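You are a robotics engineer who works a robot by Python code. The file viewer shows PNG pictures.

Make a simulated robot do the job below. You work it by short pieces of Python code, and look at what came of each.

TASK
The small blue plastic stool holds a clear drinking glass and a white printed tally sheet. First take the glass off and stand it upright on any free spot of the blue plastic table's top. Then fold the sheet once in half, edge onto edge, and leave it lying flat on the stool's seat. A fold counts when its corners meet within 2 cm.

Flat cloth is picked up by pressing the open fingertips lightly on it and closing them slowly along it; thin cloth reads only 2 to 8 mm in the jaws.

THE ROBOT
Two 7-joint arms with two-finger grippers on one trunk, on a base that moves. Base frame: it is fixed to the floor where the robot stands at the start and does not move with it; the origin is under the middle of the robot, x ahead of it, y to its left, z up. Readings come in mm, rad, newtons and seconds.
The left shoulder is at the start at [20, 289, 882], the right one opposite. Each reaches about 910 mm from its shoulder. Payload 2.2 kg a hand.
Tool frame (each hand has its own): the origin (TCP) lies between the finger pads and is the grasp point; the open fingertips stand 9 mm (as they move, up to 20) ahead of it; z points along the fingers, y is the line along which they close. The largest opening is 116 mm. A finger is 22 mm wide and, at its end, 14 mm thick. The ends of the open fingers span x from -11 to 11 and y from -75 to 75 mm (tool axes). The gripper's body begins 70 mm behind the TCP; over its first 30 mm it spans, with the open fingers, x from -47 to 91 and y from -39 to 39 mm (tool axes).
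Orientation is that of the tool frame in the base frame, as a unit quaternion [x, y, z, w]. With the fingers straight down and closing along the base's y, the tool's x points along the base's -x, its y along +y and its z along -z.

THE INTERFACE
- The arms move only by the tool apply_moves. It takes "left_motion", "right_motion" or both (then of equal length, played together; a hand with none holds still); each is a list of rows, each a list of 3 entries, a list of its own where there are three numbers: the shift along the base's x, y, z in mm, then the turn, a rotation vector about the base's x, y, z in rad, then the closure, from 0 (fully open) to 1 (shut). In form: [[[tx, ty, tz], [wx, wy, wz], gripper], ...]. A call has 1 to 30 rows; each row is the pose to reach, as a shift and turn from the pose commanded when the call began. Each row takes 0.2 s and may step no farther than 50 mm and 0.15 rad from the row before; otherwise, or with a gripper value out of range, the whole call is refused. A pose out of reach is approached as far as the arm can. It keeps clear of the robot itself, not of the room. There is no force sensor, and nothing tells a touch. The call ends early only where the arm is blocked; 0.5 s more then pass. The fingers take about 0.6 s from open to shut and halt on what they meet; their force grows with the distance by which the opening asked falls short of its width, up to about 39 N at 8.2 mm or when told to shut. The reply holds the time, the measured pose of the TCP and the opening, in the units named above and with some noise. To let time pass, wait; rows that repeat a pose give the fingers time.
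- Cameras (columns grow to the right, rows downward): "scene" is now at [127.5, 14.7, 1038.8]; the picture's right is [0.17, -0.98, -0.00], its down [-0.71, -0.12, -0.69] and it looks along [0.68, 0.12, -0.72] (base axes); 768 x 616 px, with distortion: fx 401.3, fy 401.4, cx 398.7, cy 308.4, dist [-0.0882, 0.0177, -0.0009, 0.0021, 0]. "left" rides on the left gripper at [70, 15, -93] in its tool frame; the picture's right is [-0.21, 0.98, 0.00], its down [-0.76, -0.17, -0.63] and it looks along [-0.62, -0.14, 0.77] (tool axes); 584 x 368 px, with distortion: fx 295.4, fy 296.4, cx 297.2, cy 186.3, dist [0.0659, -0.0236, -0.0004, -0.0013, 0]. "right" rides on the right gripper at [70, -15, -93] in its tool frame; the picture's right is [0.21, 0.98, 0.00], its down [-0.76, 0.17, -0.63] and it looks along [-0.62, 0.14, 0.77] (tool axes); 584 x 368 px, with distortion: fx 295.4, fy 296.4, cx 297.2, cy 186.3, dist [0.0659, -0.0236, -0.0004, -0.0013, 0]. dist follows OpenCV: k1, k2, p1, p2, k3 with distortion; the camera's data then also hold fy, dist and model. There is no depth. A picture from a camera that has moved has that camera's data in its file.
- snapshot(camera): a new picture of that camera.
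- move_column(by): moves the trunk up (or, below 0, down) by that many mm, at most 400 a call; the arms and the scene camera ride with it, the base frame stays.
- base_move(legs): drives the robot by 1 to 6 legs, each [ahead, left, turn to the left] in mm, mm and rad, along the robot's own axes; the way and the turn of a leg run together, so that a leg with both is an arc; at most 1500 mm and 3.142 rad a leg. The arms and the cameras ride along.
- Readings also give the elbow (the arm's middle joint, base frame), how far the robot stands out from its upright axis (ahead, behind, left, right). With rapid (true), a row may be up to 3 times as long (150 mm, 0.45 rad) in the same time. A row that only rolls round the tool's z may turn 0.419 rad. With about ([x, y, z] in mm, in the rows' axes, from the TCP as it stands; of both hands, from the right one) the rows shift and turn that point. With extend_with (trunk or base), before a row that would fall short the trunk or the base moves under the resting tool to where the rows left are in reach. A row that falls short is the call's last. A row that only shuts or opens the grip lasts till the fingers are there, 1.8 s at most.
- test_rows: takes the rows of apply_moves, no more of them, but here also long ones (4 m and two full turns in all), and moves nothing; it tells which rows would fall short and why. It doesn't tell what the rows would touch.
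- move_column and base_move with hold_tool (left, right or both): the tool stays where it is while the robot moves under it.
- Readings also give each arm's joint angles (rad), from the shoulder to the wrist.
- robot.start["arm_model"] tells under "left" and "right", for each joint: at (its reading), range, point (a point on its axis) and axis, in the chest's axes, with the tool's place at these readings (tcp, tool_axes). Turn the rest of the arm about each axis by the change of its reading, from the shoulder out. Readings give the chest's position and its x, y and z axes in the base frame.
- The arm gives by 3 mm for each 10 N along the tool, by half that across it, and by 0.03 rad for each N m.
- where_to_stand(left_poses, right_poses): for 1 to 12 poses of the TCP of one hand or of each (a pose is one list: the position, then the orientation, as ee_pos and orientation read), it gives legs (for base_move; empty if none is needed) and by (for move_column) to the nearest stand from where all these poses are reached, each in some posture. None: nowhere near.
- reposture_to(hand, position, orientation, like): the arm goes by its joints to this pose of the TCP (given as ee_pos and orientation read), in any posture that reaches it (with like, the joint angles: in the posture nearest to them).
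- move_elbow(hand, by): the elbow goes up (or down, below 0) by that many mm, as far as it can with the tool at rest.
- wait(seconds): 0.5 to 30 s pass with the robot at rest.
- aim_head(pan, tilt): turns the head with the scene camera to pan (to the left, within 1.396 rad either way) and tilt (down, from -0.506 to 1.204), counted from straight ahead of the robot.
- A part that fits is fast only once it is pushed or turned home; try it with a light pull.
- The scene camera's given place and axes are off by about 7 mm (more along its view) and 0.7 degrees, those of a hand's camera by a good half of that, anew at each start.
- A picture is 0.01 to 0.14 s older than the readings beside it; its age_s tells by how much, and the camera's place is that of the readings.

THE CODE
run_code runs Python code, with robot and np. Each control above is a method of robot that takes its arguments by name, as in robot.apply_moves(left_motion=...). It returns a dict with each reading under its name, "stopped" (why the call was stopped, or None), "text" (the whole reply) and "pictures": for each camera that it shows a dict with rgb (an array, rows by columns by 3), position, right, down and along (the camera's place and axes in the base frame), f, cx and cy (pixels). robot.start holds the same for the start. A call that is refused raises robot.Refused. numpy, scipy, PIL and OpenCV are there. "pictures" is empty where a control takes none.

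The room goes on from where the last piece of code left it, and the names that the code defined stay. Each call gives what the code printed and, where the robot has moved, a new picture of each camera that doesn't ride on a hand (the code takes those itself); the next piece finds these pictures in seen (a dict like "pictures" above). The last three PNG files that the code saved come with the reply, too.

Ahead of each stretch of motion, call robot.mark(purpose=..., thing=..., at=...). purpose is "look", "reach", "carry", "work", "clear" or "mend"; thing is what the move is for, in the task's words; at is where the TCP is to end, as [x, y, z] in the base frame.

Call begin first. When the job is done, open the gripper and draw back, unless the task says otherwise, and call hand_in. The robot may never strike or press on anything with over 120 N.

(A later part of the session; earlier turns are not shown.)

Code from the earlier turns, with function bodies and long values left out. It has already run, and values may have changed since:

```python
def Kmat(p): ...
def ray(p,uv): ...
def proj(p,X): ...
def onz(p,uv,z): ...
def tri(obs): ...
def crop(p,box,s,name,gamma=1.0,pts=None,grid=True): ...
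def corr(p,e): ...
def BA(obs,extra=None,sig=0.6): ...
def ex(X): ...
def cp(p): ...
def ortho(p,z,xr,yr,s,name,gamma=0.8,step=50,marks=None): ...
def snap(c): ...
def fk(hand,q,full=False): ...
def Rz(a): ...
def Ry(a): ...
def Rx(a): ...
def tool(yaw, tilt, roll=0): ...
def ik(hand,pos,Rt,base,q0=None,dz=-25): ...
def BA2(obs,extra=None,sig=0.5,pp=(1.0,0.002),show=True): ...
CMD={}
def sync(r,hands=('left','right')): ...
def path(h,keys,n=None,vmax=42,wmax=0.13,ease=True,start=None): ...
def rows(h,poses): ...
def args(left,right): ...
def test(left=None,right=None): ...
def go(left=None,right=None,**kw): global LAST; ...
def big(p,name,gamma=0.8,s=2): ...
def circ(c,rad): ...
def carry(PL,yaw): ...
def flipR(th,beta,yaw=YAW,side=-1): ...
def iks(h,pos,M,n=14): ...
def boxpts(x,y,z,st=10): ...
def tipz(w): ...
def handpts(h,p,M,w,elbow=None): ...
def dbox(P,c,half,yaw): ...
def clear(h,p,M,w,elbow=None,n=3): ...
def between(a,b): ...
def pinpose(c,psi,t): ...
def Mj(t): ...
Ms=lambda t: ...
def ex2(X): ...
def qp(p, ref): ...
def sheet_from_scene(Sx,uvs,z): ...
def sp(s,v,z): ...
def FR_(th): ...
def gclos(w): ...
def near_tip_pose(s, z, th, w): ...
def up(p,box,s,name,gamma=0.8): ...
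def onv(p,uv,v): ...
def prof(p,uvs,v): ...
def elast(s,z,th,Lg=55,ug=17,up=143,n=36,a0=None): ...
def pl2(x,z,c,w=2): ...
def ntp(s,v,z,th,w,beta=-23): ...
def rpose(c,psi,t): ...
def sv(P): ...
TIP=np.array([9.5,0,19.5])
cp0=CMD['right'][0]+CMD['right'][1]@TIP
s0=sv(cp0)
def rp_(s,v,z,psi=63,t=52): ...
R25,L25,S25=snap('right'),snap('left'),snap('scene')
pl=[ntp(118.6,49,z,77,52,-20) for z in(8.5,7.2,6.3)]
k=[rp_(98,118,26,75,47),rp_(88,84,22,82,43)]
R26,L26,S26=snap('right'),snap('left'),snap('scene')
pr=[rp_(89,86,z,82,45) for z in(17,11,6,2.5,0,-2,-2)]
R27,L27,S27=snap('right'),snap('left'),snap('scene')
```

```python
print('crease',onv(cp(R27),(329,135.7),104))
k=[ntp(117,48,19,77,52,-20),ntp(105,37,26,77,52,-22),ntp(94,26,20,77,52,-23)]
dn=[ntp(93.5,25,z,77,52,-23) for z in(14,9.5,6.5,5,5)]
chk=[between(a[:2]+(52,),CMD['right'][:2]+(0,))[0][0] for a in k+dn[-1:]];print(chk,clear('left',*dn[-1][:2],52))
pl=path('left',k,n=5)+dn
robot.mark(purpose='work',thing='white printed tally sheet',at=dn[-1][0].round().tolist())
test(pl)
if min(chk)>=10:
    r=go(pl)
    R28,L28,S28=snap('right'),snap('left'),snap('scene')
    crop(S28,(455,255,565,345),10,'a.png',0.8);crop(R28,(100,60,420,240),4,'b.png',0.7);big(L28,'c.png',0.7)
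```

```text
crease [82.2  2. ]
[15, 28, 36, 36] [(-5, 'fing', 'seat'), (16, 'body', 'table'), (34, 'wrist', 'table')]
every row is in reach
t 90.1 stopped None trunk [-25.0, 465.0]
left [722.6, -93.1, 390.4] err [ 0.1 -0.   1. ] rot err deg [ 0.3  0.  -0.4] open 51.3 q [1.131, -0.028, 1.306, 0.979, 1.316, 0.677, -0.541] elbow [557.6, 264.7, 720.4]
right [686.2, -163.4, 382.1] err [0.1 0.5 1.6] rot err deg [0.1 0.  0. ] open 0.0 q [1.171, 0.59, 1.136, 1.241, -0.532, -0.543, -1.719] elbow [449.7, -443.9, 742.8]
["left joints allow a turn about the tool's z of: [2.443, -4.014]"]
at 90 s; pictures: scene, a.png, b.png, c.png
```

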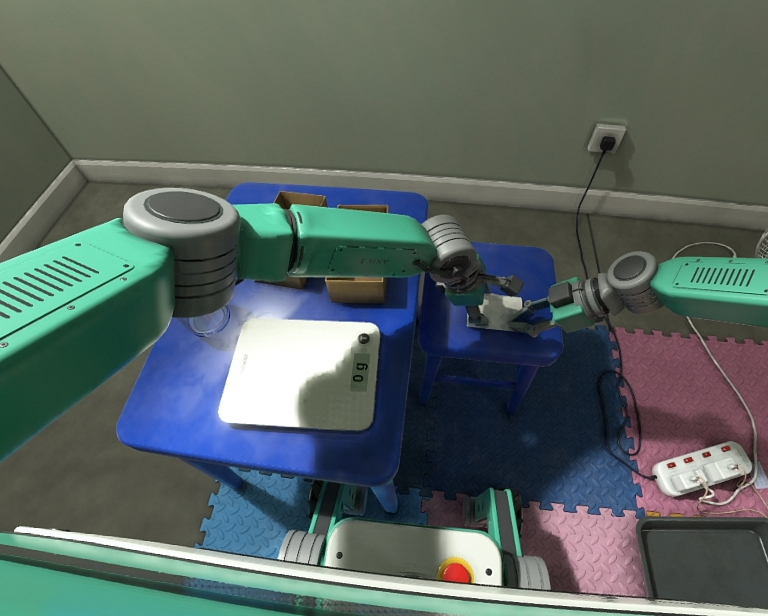

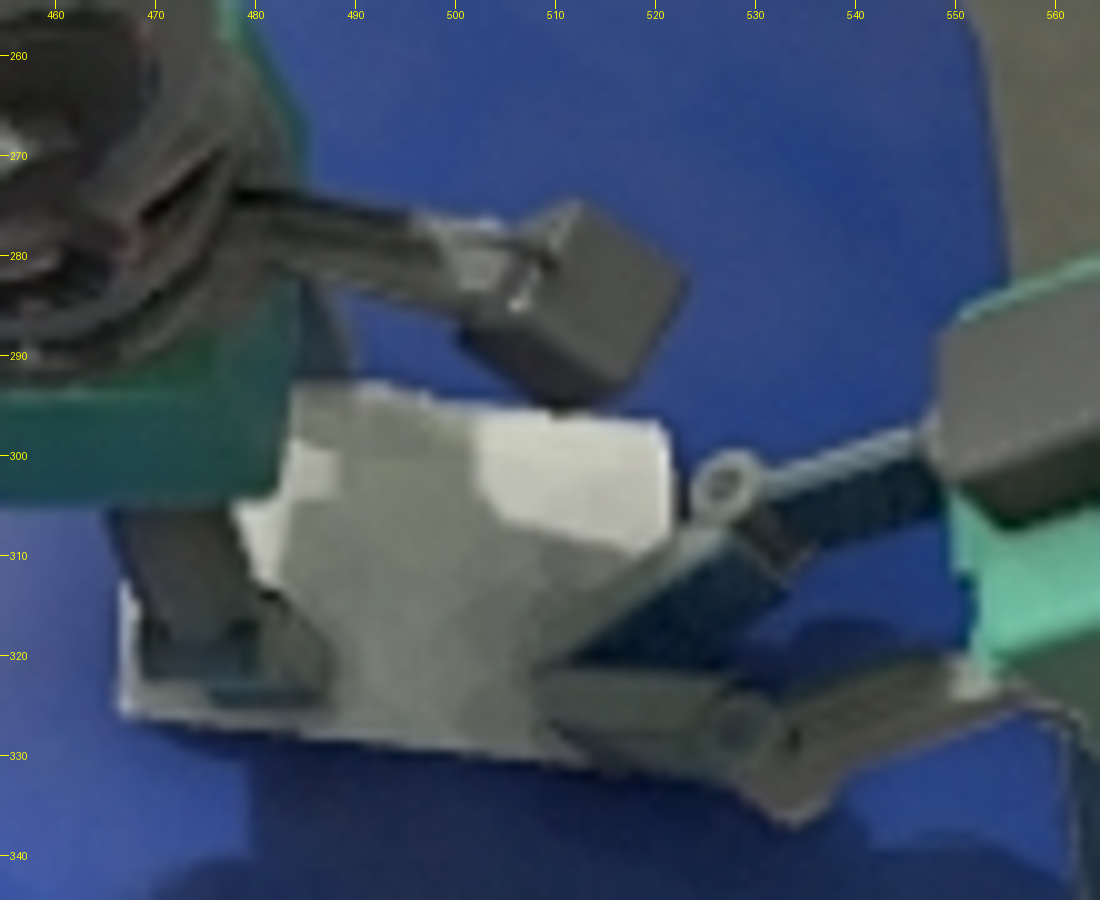

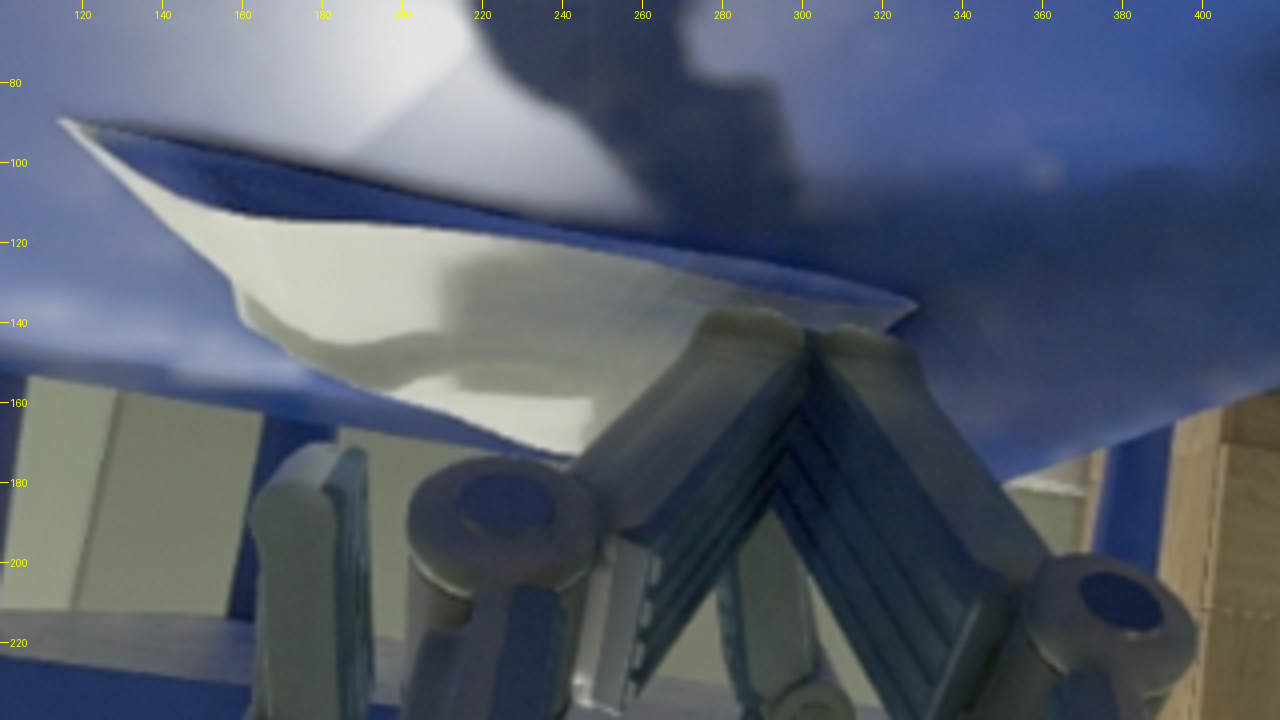

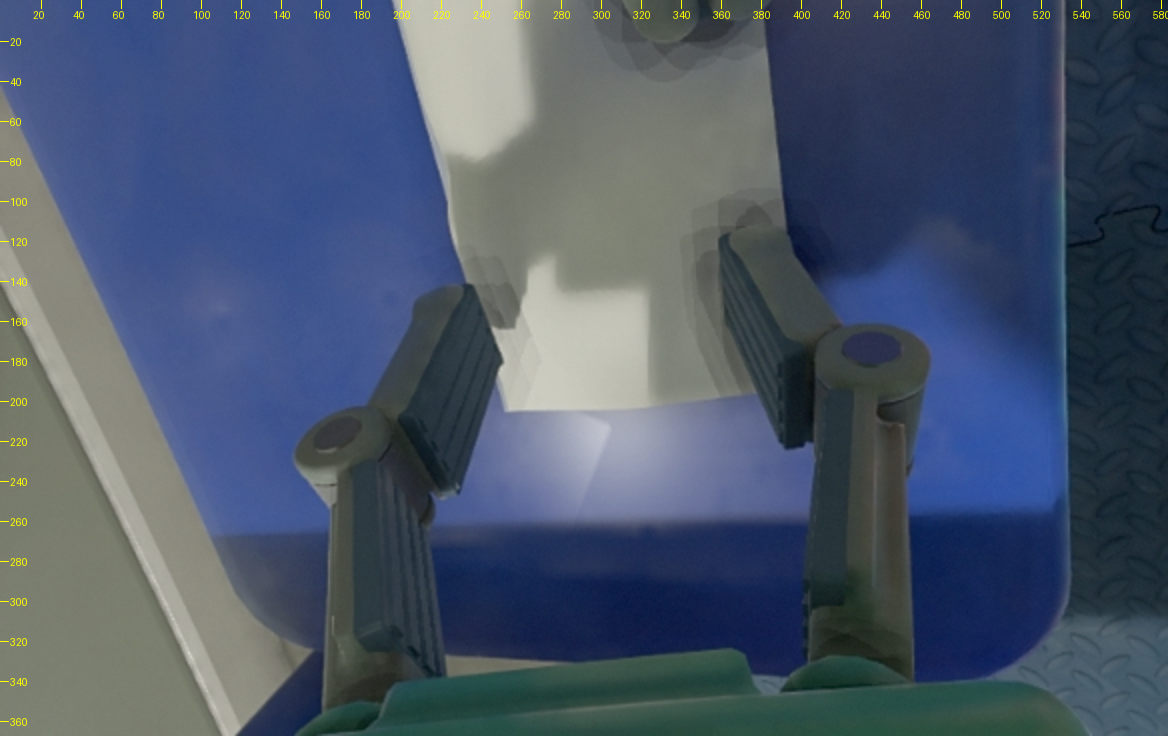

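```python
for v,t,s in((56,45,87),(60,48,87),(62,50,87),(66,48,87)):
    a=rp_(s,v,-2,82,t);b=rp_(s,v,10,82,t);print(v,t,between(CMD['left'][:2]+(52,),a[:2]+(0,))[:2],between(CMD['left'][:2]+(52,),b[:2]+(0,))[0],clear('right',a[0],a[1],0,None,3))
```

```text
56 45 [(7, 'fing', 'fing'), (14, 'cam', 'body')] (6, 'cam', 'body') [(-6, 'fing', 'seat'), (0, 'cam', 'seat'), (32, 'body', 'seat')]
60 48 [(11, 'fing', 'fing'), (22, 'cam', 'body')] (14, 'cam', 'body') [(-6, 'fing', 'seat'), (1, 'cam', 'seat'), (27, 'body', 'seat')]
62 50 [(14, 'fing', 'fing'), (26, 'cam', 'body')] (19, 'fing', 'fing') [(-6, 'fing', 'seat'), (-2, 'cam', 'seat'), (24, 'body', 'seat')]
66 48 [(17, 'fing', 'fing'), (26, 'cam', 'body')] (20, 'cam', 'body') [(-6, 'fing', 'seat'), (2, 'cam', 'seat'), (27, 'body', 'seat')]
at 90 s; pictures: none, as the robot has not moved
```

```python
k=[rp_(89,88,8,82,45),rp_(95,115,22,82,45),rp_(104,150,28,82,45)]
robot.mark(purpose='clear',thing='white printed tally sheet',at=k[-1][0].round().tolist())
pr=path('right',k,n=5)
r=go(right=pr)
R29,L29,S29=snap('right'),snap('left'),snap('scene')
crop(S29,(455,255,565,345),10,'a.png',0.8);crop(R29,(180,40,420,180),5,'b.png',0.7);big(L29,'c.png',0.7)
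```

```text
t 91.5 stopped None trunk [-25.0, 465.0]
left [722.6, -93.4, 390.0] err [ 0.1 -0.3  0.6] rot err deg [ 0.5  0.2 -0.4] open 51.3 q [1.131, -0.03, 1.309, 0.974, 1.325, 0.682, -0.552] elbow [557.6, 264.7, 720.4]
right [692.0, -229.3, 409.3] err [ 0.2  0.1 -1.2] rot err deg [0.  0.1 0.1] open 0.0 q [1.222, 0.7, 1.145, 1.241, -0.513, -0.661, -1.772] elbow [433.4, -475.1, 770.2]
["right joints allow a turn about the tool's z of: [5.76, -1.396]"]
at 92 s; pictures: scene, a.png, b.png, c.png
```

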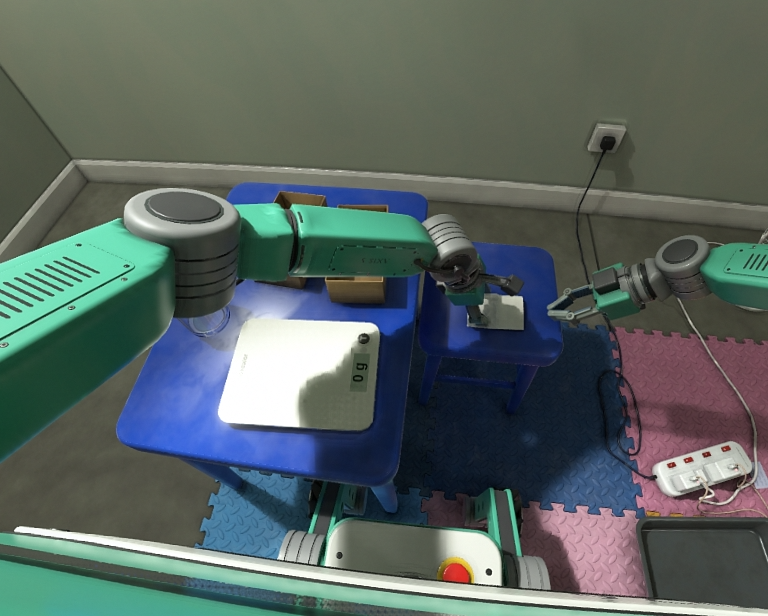

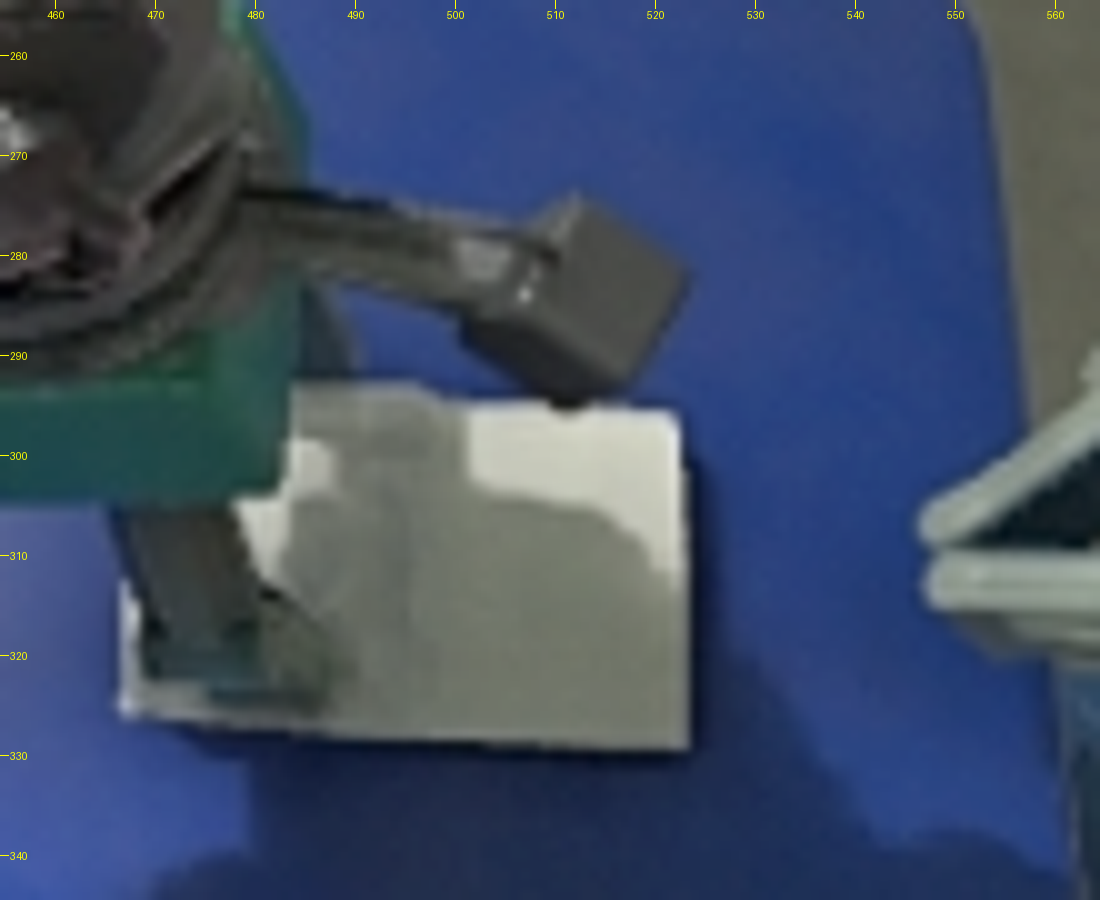

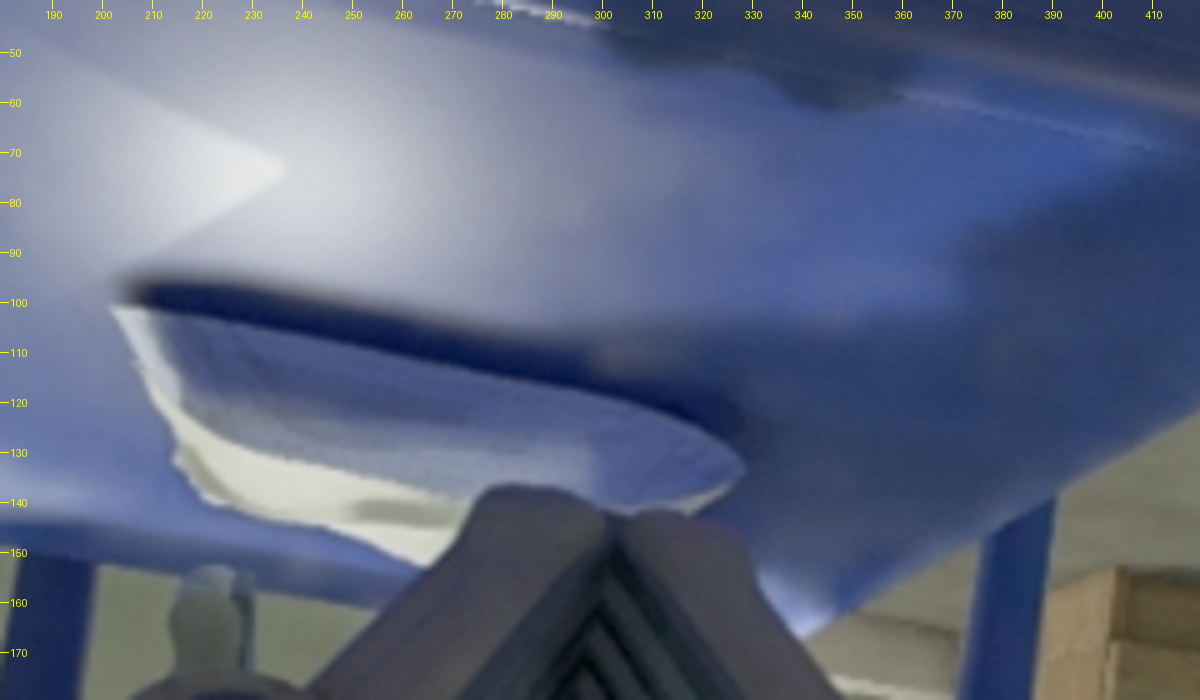

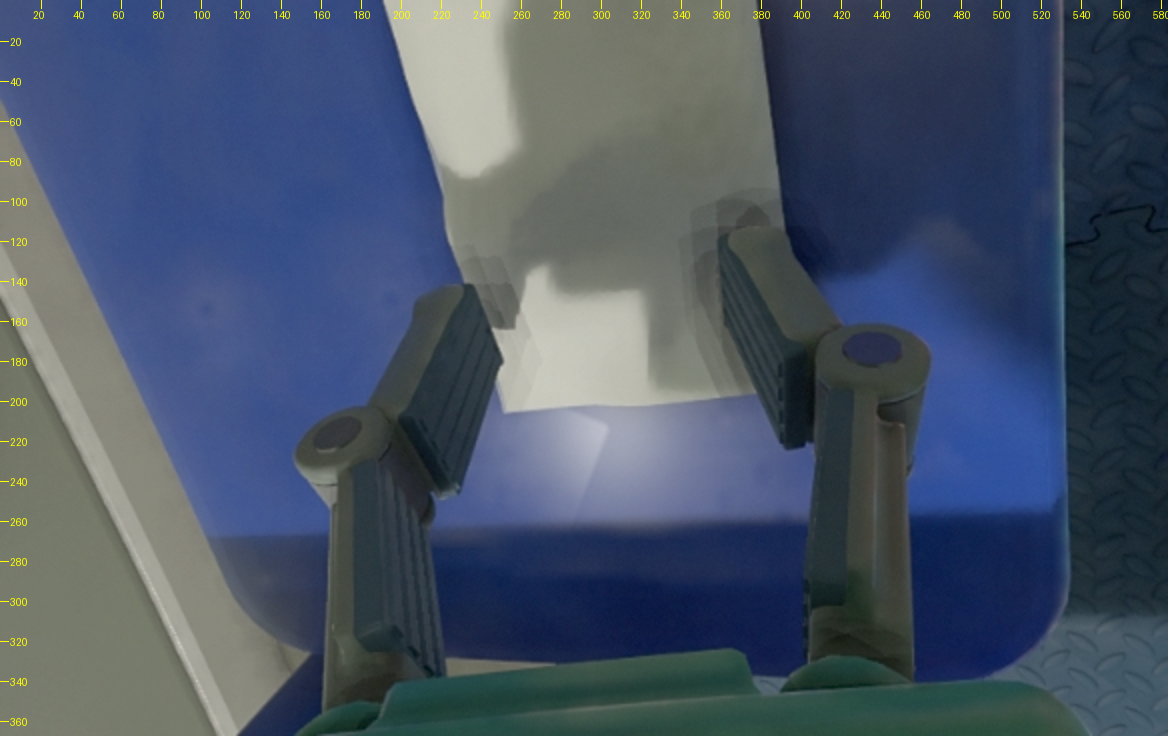

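```python
r29=cp(R29)
print('lower');prof(r29,[(201.5,101),(230,104),(260,110.5),(290,116),(305,119.5),(318,125),(329,133.5)],104)
print('upper');prof(r29,[(329,133.5),(322,138),(312,141),(270,139),(245,134.5),(228,130),(216,121),(209,102)],104)
crop(R29,(190,85,345,165),8,'a.png',0.6)
```

```text
lower
   (201.5, 101) [159.   4.] len 0 
   (230, 104) [143.1   2.3] len 16 ang 354
   (260, 110.5) [125.5   2.4] len 34 ang 0
   (290, 116) [107.3   1.9] len 52 ang 359
   (305, 119.5) [97.9  2.2] len 61 ang 2
   (318, 125) [89.4  4. ] len 70 ang 12
   (329, 133.5) [81.8  7.9] len 78 ang 27
upper
   (329, 133.5) [81.8  7.9] len 0 
   (322, 138) [85.7 11.5] len 5 ang 137
   (312, 141) [91.6 14.5] len 12 ang 153
   (270, 139) [117.   18.2] len 38 ang 172
   (245, 134.5) [131.8  18.4] len 52 ang 179
   (228, 130) [141.7  17.7] len 62 ang 184
   (216, 121) [149.2  13.9] len 71 ang 207
   (209, 102) [154.9   3.7] len 82 ang 241
at 92 s; pictures: a.png
```

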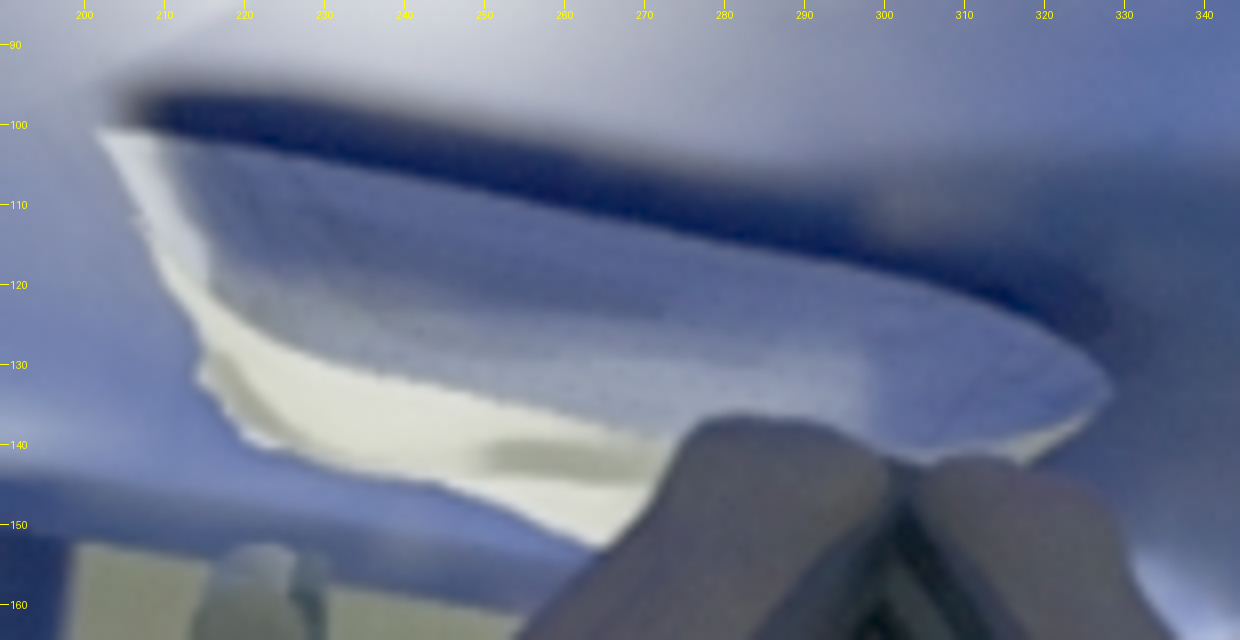

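```python
k=[rp_(92,105,26,82,43),rp_(86,65,18,82,42)]
dn=[rp_(86,63,z,82,42) for z in(9,3,-1,-3)]
iron=[rp_(86,v,-3,82,42) for v in(65,69,74,79,84,89,94,98,100)]
chk=[between(CMD['left'][:2]+(52,),a[:2]+(0,))[0] for a in k+dn];print(chk,clear('right',*dn[-1][:2],0))
pr=path('right',k,n=5)+dn+iron
pl=[ntp(93.5,25,3.8,77,52,-23)]
robot.mark(purpose='work',thing='white printed tally sheet',at=iron[-1][0].round().tolist())
test(pl,pr)
if min(c[0] for c in chk)>=5:
    r=go(pl,pr)
    R30,L30,S30=snap('right'),snap('left'),snap('scene')
    crop(S30,(455,255,565,345),10,'a.png',0.8);crop(R30,(100,60,420,240),4,'b.png',0.7);big(L30,'c.png',0.7)
```

```text
[(49, 'cam', 'body'), (7, 'cam', 'body'), (7, 'cam', 'body'), (12, 'cam', 'body'), (13, 'fing', 'fing'), (12, 'fing', 'fing')] [(-7, 'fing', 'seat'), (8, 'cam', 'seat'), (35, 'body', 'seat')]
every row is in reach
t 95.6 stopped None trunk [-25.0, 465.0]
left [721.7, -97.2, 389.0] err [-0.8 -4.1  0.8] rot err deg [ 0.   0.1 -0.3] open 51.1 q [1.126, -0.033, 1.309, 0.97, 1.319, 0.672, -0.545] elbow [560.7, 263.5, 717.6]
right [681.9, -172.7, 381.4] err [0.6 3.6 1.6] rot err deg [0.7 0.1 0.2] open 0.0 q [1.218, 0.593, 1.07, 1.271, -0.543, -0.518, -1.682] elbow [456.6, -445.9, 756.4]
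["left joints allow a turn about the tool's z of: [2.443, -4.014]", "right joints allow a turn about the tool's z of: [5.76, -1.571]"]
at 96 s; pictures: scene, a.png, b.png, c.png
```

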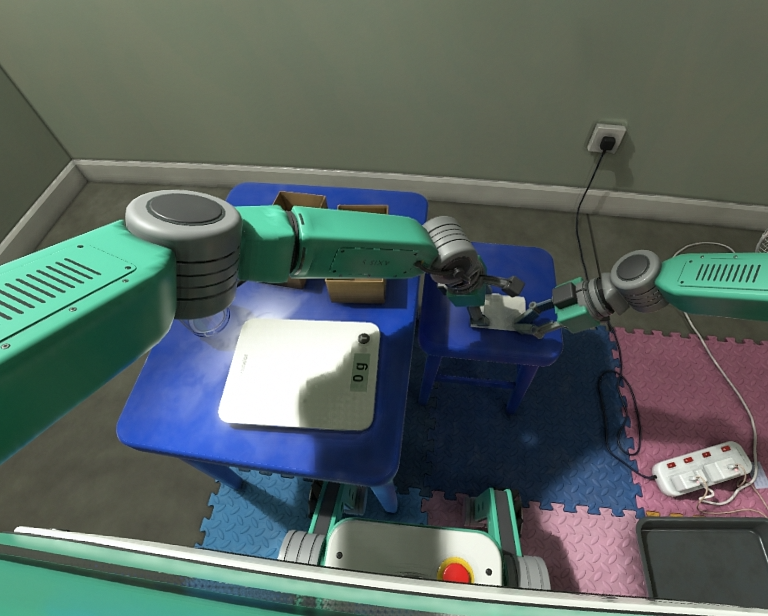

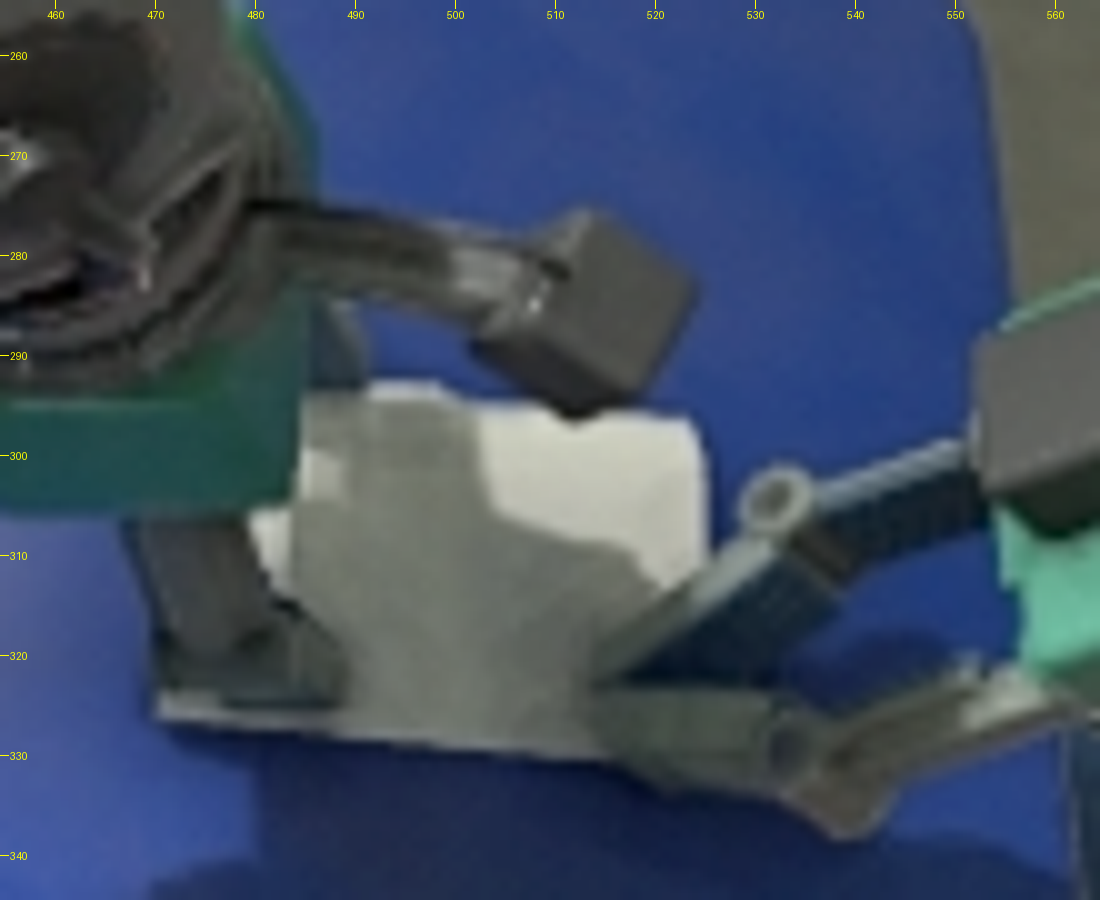

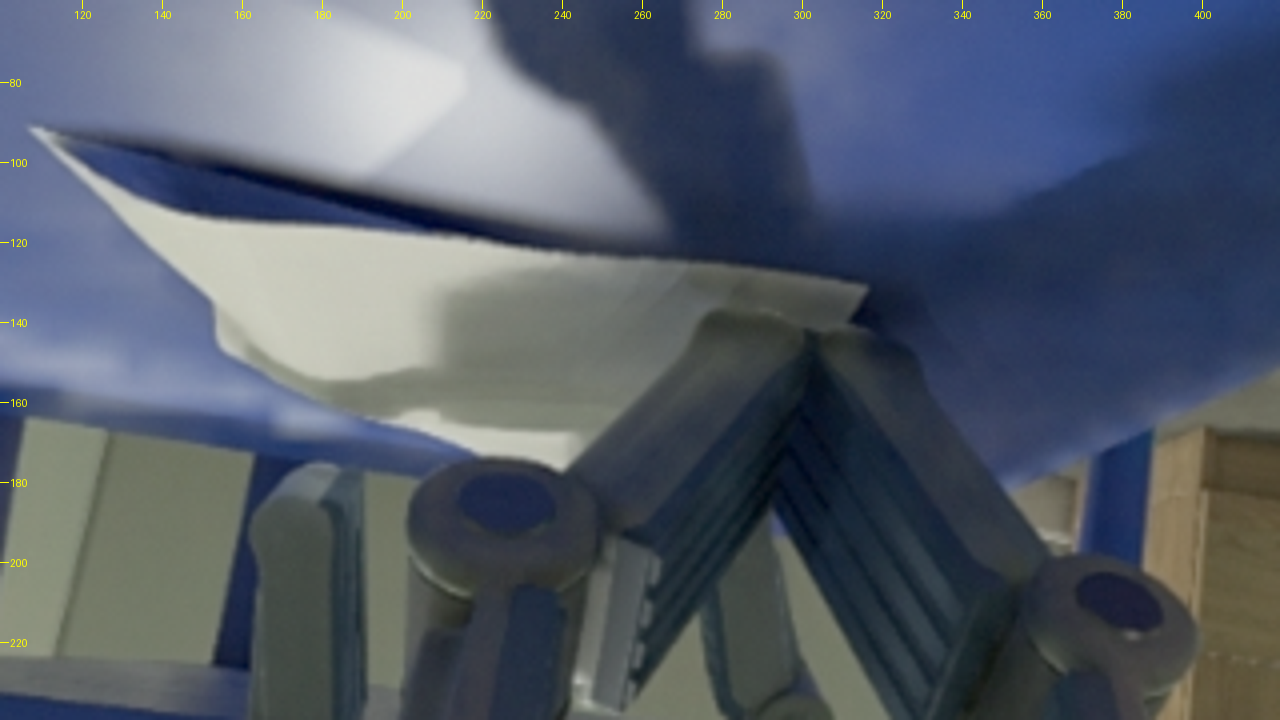

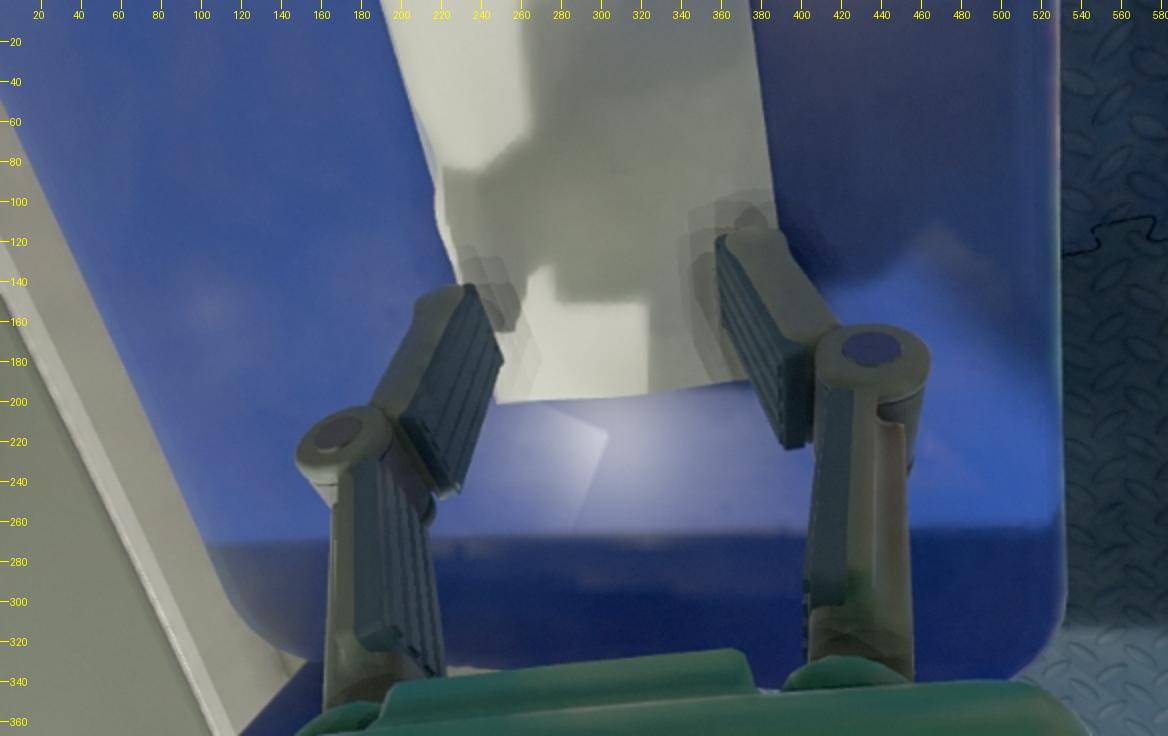

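```python
def lp(s,v,z): return ntp(s,v,z,77,52,-23)
k=[lp(93.5,27,14),lp(93.5,45,19),lp(93.5,60,14)]
dn=[lp(93.5,61,z) for z in(9,6,4.6)]
iron=[lp(93.5,v,4.6) for v in(59,55,50,45,40,35,30,25,21,19)]
pr=[rp_(86,99,-4,82,42)]
chk=[between(a[:2]+(52,),pr[0][:2]+(0,))[0] for a in k+dn];print(chk,clear('left',*iron[-1][:2],52))
pl=path('left',k,n=5)+dn+iron
robot.mark(purpose='work',thing='white printed tally sheet',at=iron[-1][0].round().tolist())
test(pl,pr)
if min(c[0] for c in chk)>=5:
    r=go(pl,pr)
    R31,L31,S31=snap('right'),snap('left'),snap('scene')
    crop(S31,(455,255,565,345),10,'a.png',0.8);crop(R31,(100,60,420,240),4,'b.png',0.7);big(L31,'c.png',0.7)
```

```text
[(47, 'cam', 'body'), (30, 'fing', 'fing'), (15, 'fing', 'fing'), (12, 'fing', 'fing'), (12, 'fing', 'fing'), (12, 'fing', 'fing')] [(-6, 'fing', 'seat'), (10, 'body', 'table'), (30, 'wrist', 'table')]
every row is in reach
t 99.6 stopped None trunk [-25.0, 465.0]
left [722.3, -88.9, 388.7] err [-1.  -1.8 -0.3] rot err deg [ 0.3  0.3 -0.4] open 51.4 q [1.117, -0.01, 1.33, 0.99, 1.297, 0.686, -0.55] elbow [560.8, 272.7, 717.3]
right [683.0, -171.6, 381.3] err [1.6 3.7 2.5] rot err deg [0.5 0.1 0.2] open 0.0 q [1.215, 0.588, 1.07, 1.264, -0.543, -0.517, -1.682] elbow [456.2, -444.1, 757.3]
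["left joints allow a turn about the tool's z of: [2.443, -4.014]", "right joints allow a turn about the tool's z of: [5.76, -1.571]"]
at 100 s; pictures: scene, a.png, b.png, c.png
```

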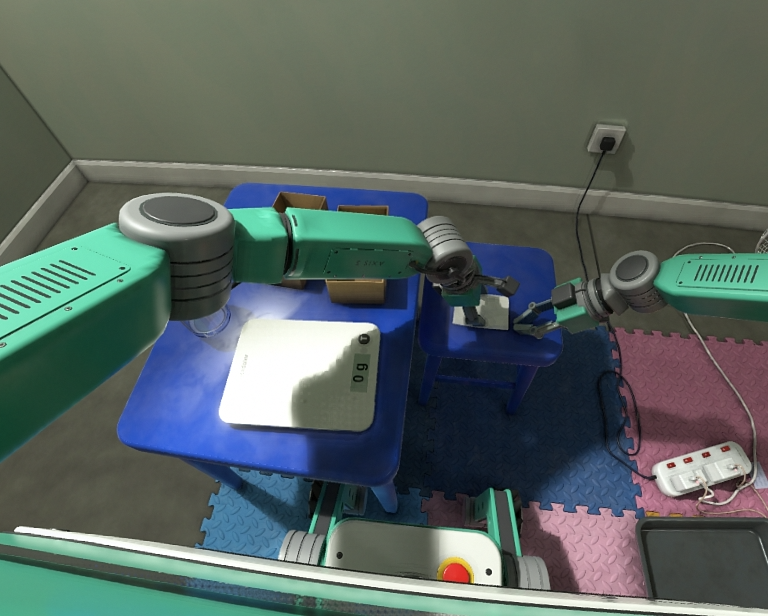

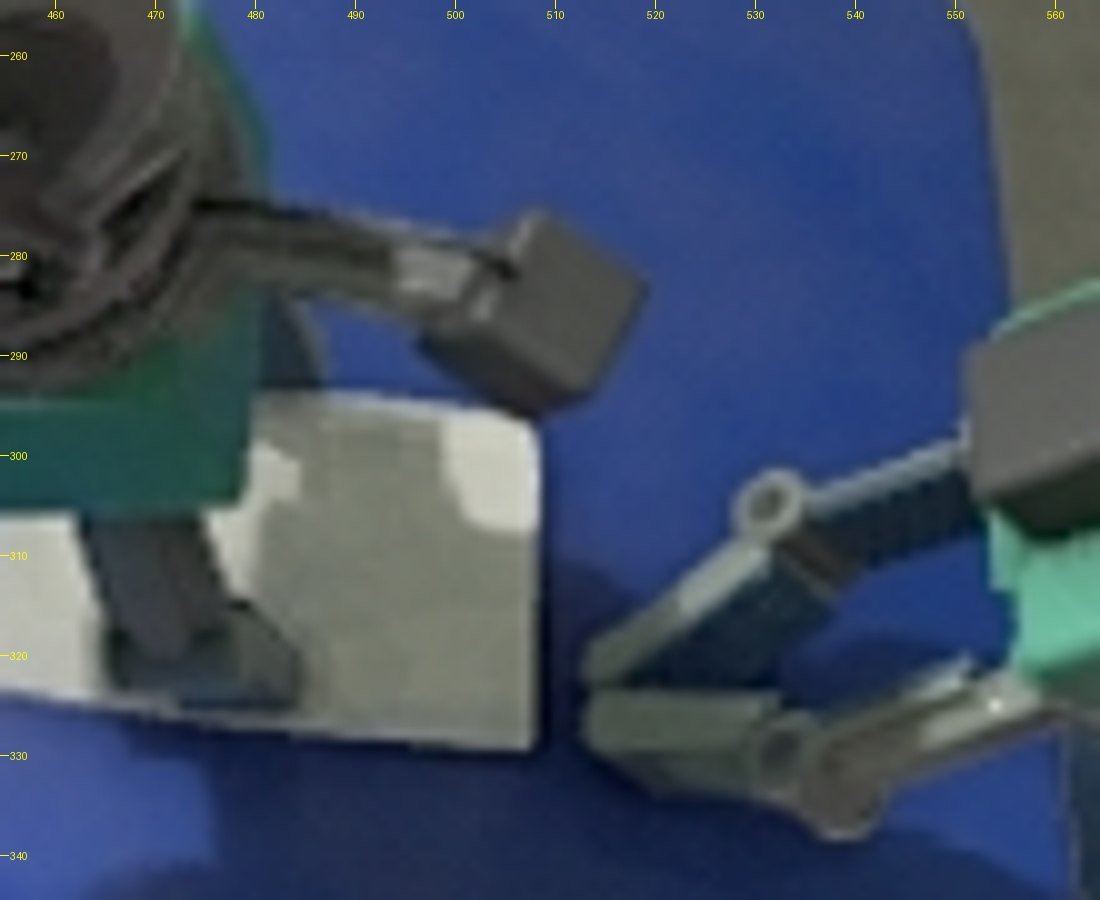

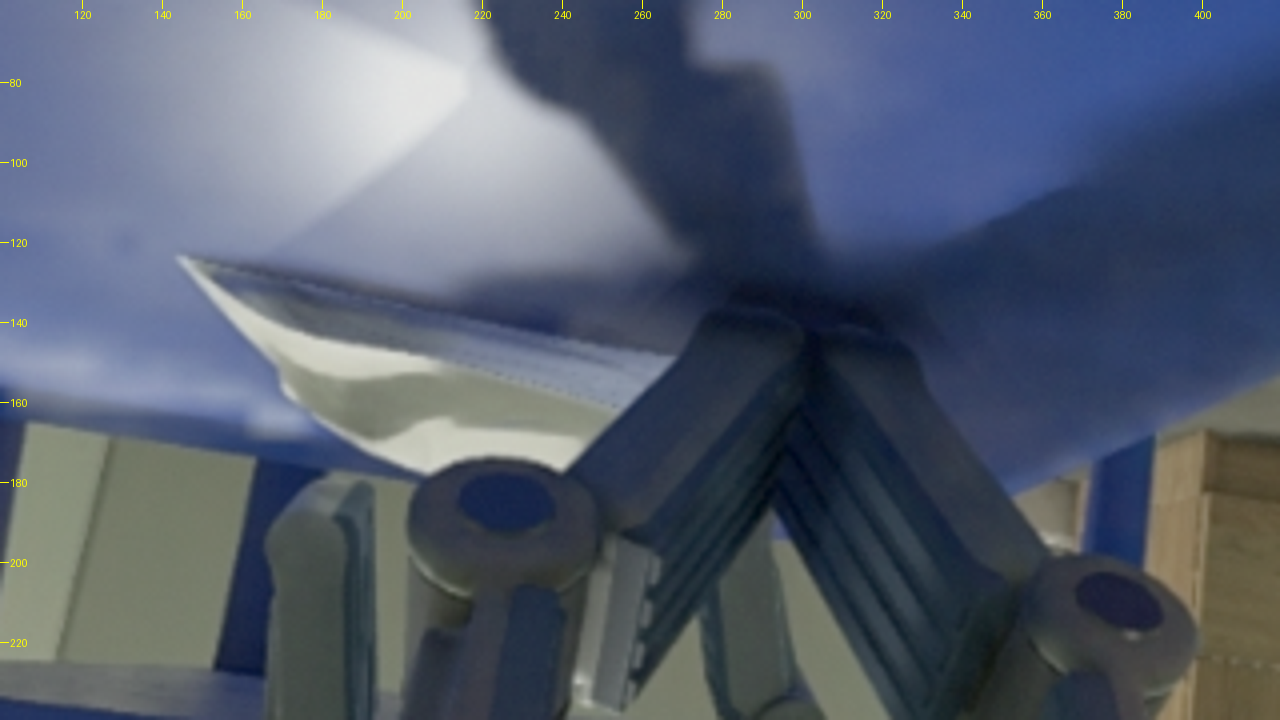

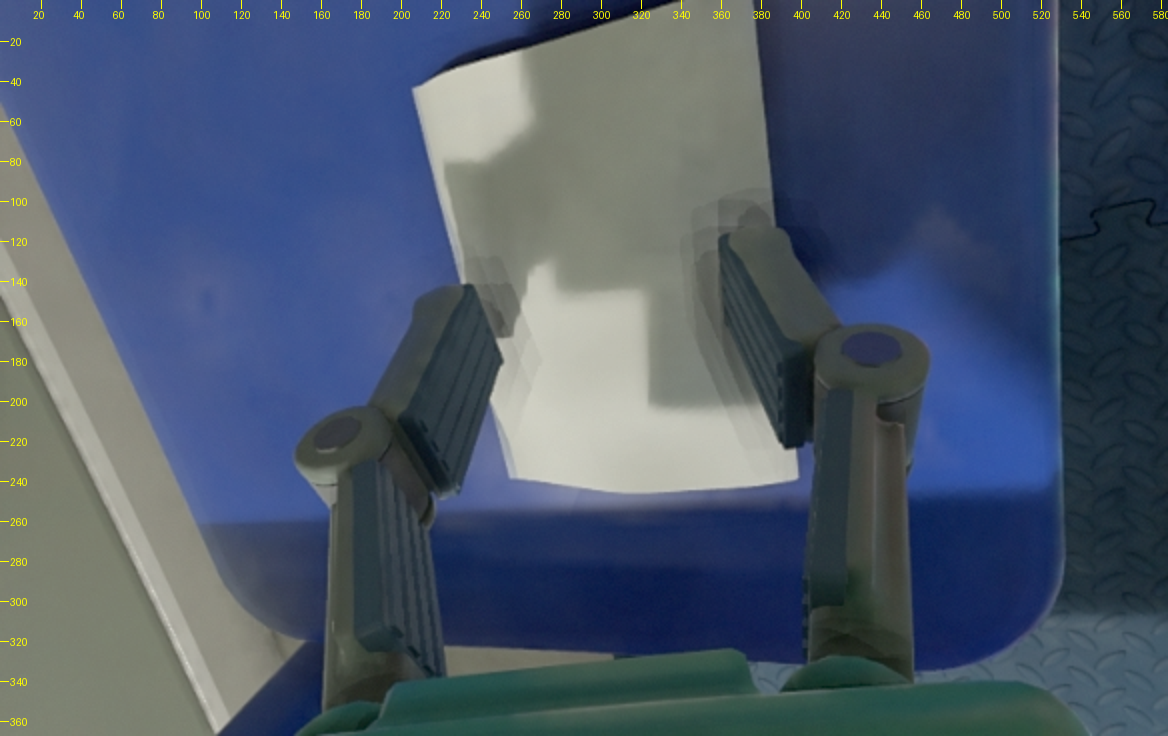

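```python
l31=cp(L31)
A=onz(l31,(254,238.3),362.5);B=onz(l31,(398.3,239),363.5);Cc=onz(l31,(205,43.3),362.5)
print('far-left',sv(A),'crease-left',sv(B),'far-right',sv(Cc))
vl=(sv(A)[1]+sv(B)[1])/2
prof(l31,[(254,238.3),(270,240),(290,243),(315,246),(350,245),(380,242),(398.3,239)],vl)
vr=sv(Cc)[1]
prof(cp(R31),[(143,123.5),(160,137),(180,146),(210,152.5),(250,160)],vr)
prof(cp(R31),[(143,123.5),(200,135),(265,149)],vr)
crop(L31,(230,180,420,270),6,'a.png',0.9)
```

```text
far-left [159.3 -28.5   0.5] crease-left [ 80.3 -31.2   1.5] far-right [157.9  75.1   0.5]
   (254, 238.3) [161.   -2.2] len 0 
   (270, 240) [149.3   0.7] len 12 ang 14
   (290, 243) [135.5   5. ] len 26 ang 17
   (315, 246) [120.4   9. ] len 42 ang 15
   (350, 245) [102.5   8.8] len 60 ang 359
   (380, 242) [88.4  6.6] len 74 ang 351
   (398.3, 239) [80.2  4. ] len 83 ang 343
   (143, 123.5) [158.8  -0.5] len 0 
   (160, 137) [150.4   4.4] len 10 ang 30
   (180, 146) [140.9   6.9] len 20 ang 15
   (210, 152.5) [126.9   7.5] len 34 ang 2
   (250, 160) [107.5   7.7] len 53 ang 1
   (143, 123.5) [158.8  -0.5] len 0 
   (200, 135) [133.   -0.2] len 26 ang 1
   (265, 149) [101.    0.7] len 58 ang 2
at 100 s; pictures: a.png
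```

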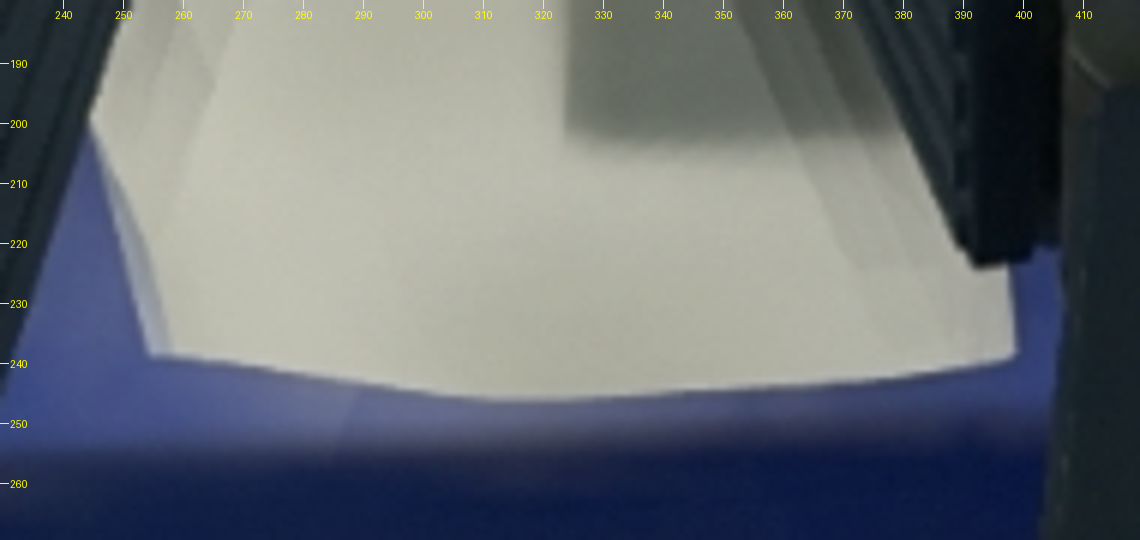

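```python
k=[rp_(87,97,10,82,42),rp_(89,78,17,82,42),rp_(90,63,13,82,42)]
dn=[rp_(90,61,z,82,42) for z in(6,0,-4.5)]
pull=[rp_(90,v,-4.5,82,42) for v in(63,67,72,77,82,87,92,96,98)]
chk=[between(CMD['left'][:2]+(52,),a[:2]+(0,))[0] for a in k+dn];print(chk,clear('right',*dn[-1][:2],0))
pr=path('right',k,n=5)+dn+pull
pl=[CMD['left']]*6+[lp(93.5,20,5.2)]
robot.mark(purpose='work',thing='white printed tally sheet',at=pull[-1][0].round().tolist())
test(pl,pr)
if min(c[0] for c in chk)>=5:
    r=go(pl,pr)
    R32,L32,S32=snap('right'),snap('left'),snap('scene')
    crop(S32,(445,255,555,345),10,'a.png',0.8);crop(R32,(100,60,420,240),4,'b.png',0.7);big(L32,'c.png',0.7)
```

```text
[(45, 'cam', 'body'), (26, 'cam', 'body'), (12, 'cam', 'body'), (12, 'cam', 'body'), (16, 'cam', 'body'), (17, 'fing', 'fing')] [(-9, 'fing', 'seat'), (5, 'cam', 'seat'), (34, 'body', 'seat')]
every row is in reach
t 103.3 stopped None trunk [-25.0, 465.0]
left [720.2, -98.8, 389.9] err [ -3.  -10.7   0.3] rot err deg [-1.1  0.2  0.1] open 51.0 q [1.112, -0.021, 1.333, 0.99, 1.288, 0.668, -0.529] elbow [558.1, 269.2, 713.6]
right [685.0, -160.7, 381.6] err [-0.5 14.1  3.3] rot err deg [ 1.6 -0.   0.6] open 0.0 q [1.194, 0.579, 1.108, 1.251, -0.562, -0.532, -1.677] elbow [455.7, -442.3, 748.5]
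["left joints allow a turn about the tool's z of: [2.443, -4.014]", "right joints allow a turn about the tool's z of: [5.76, -1.571]"]
at 103 s; pictures: scene, a.png, b.png, c.png
```

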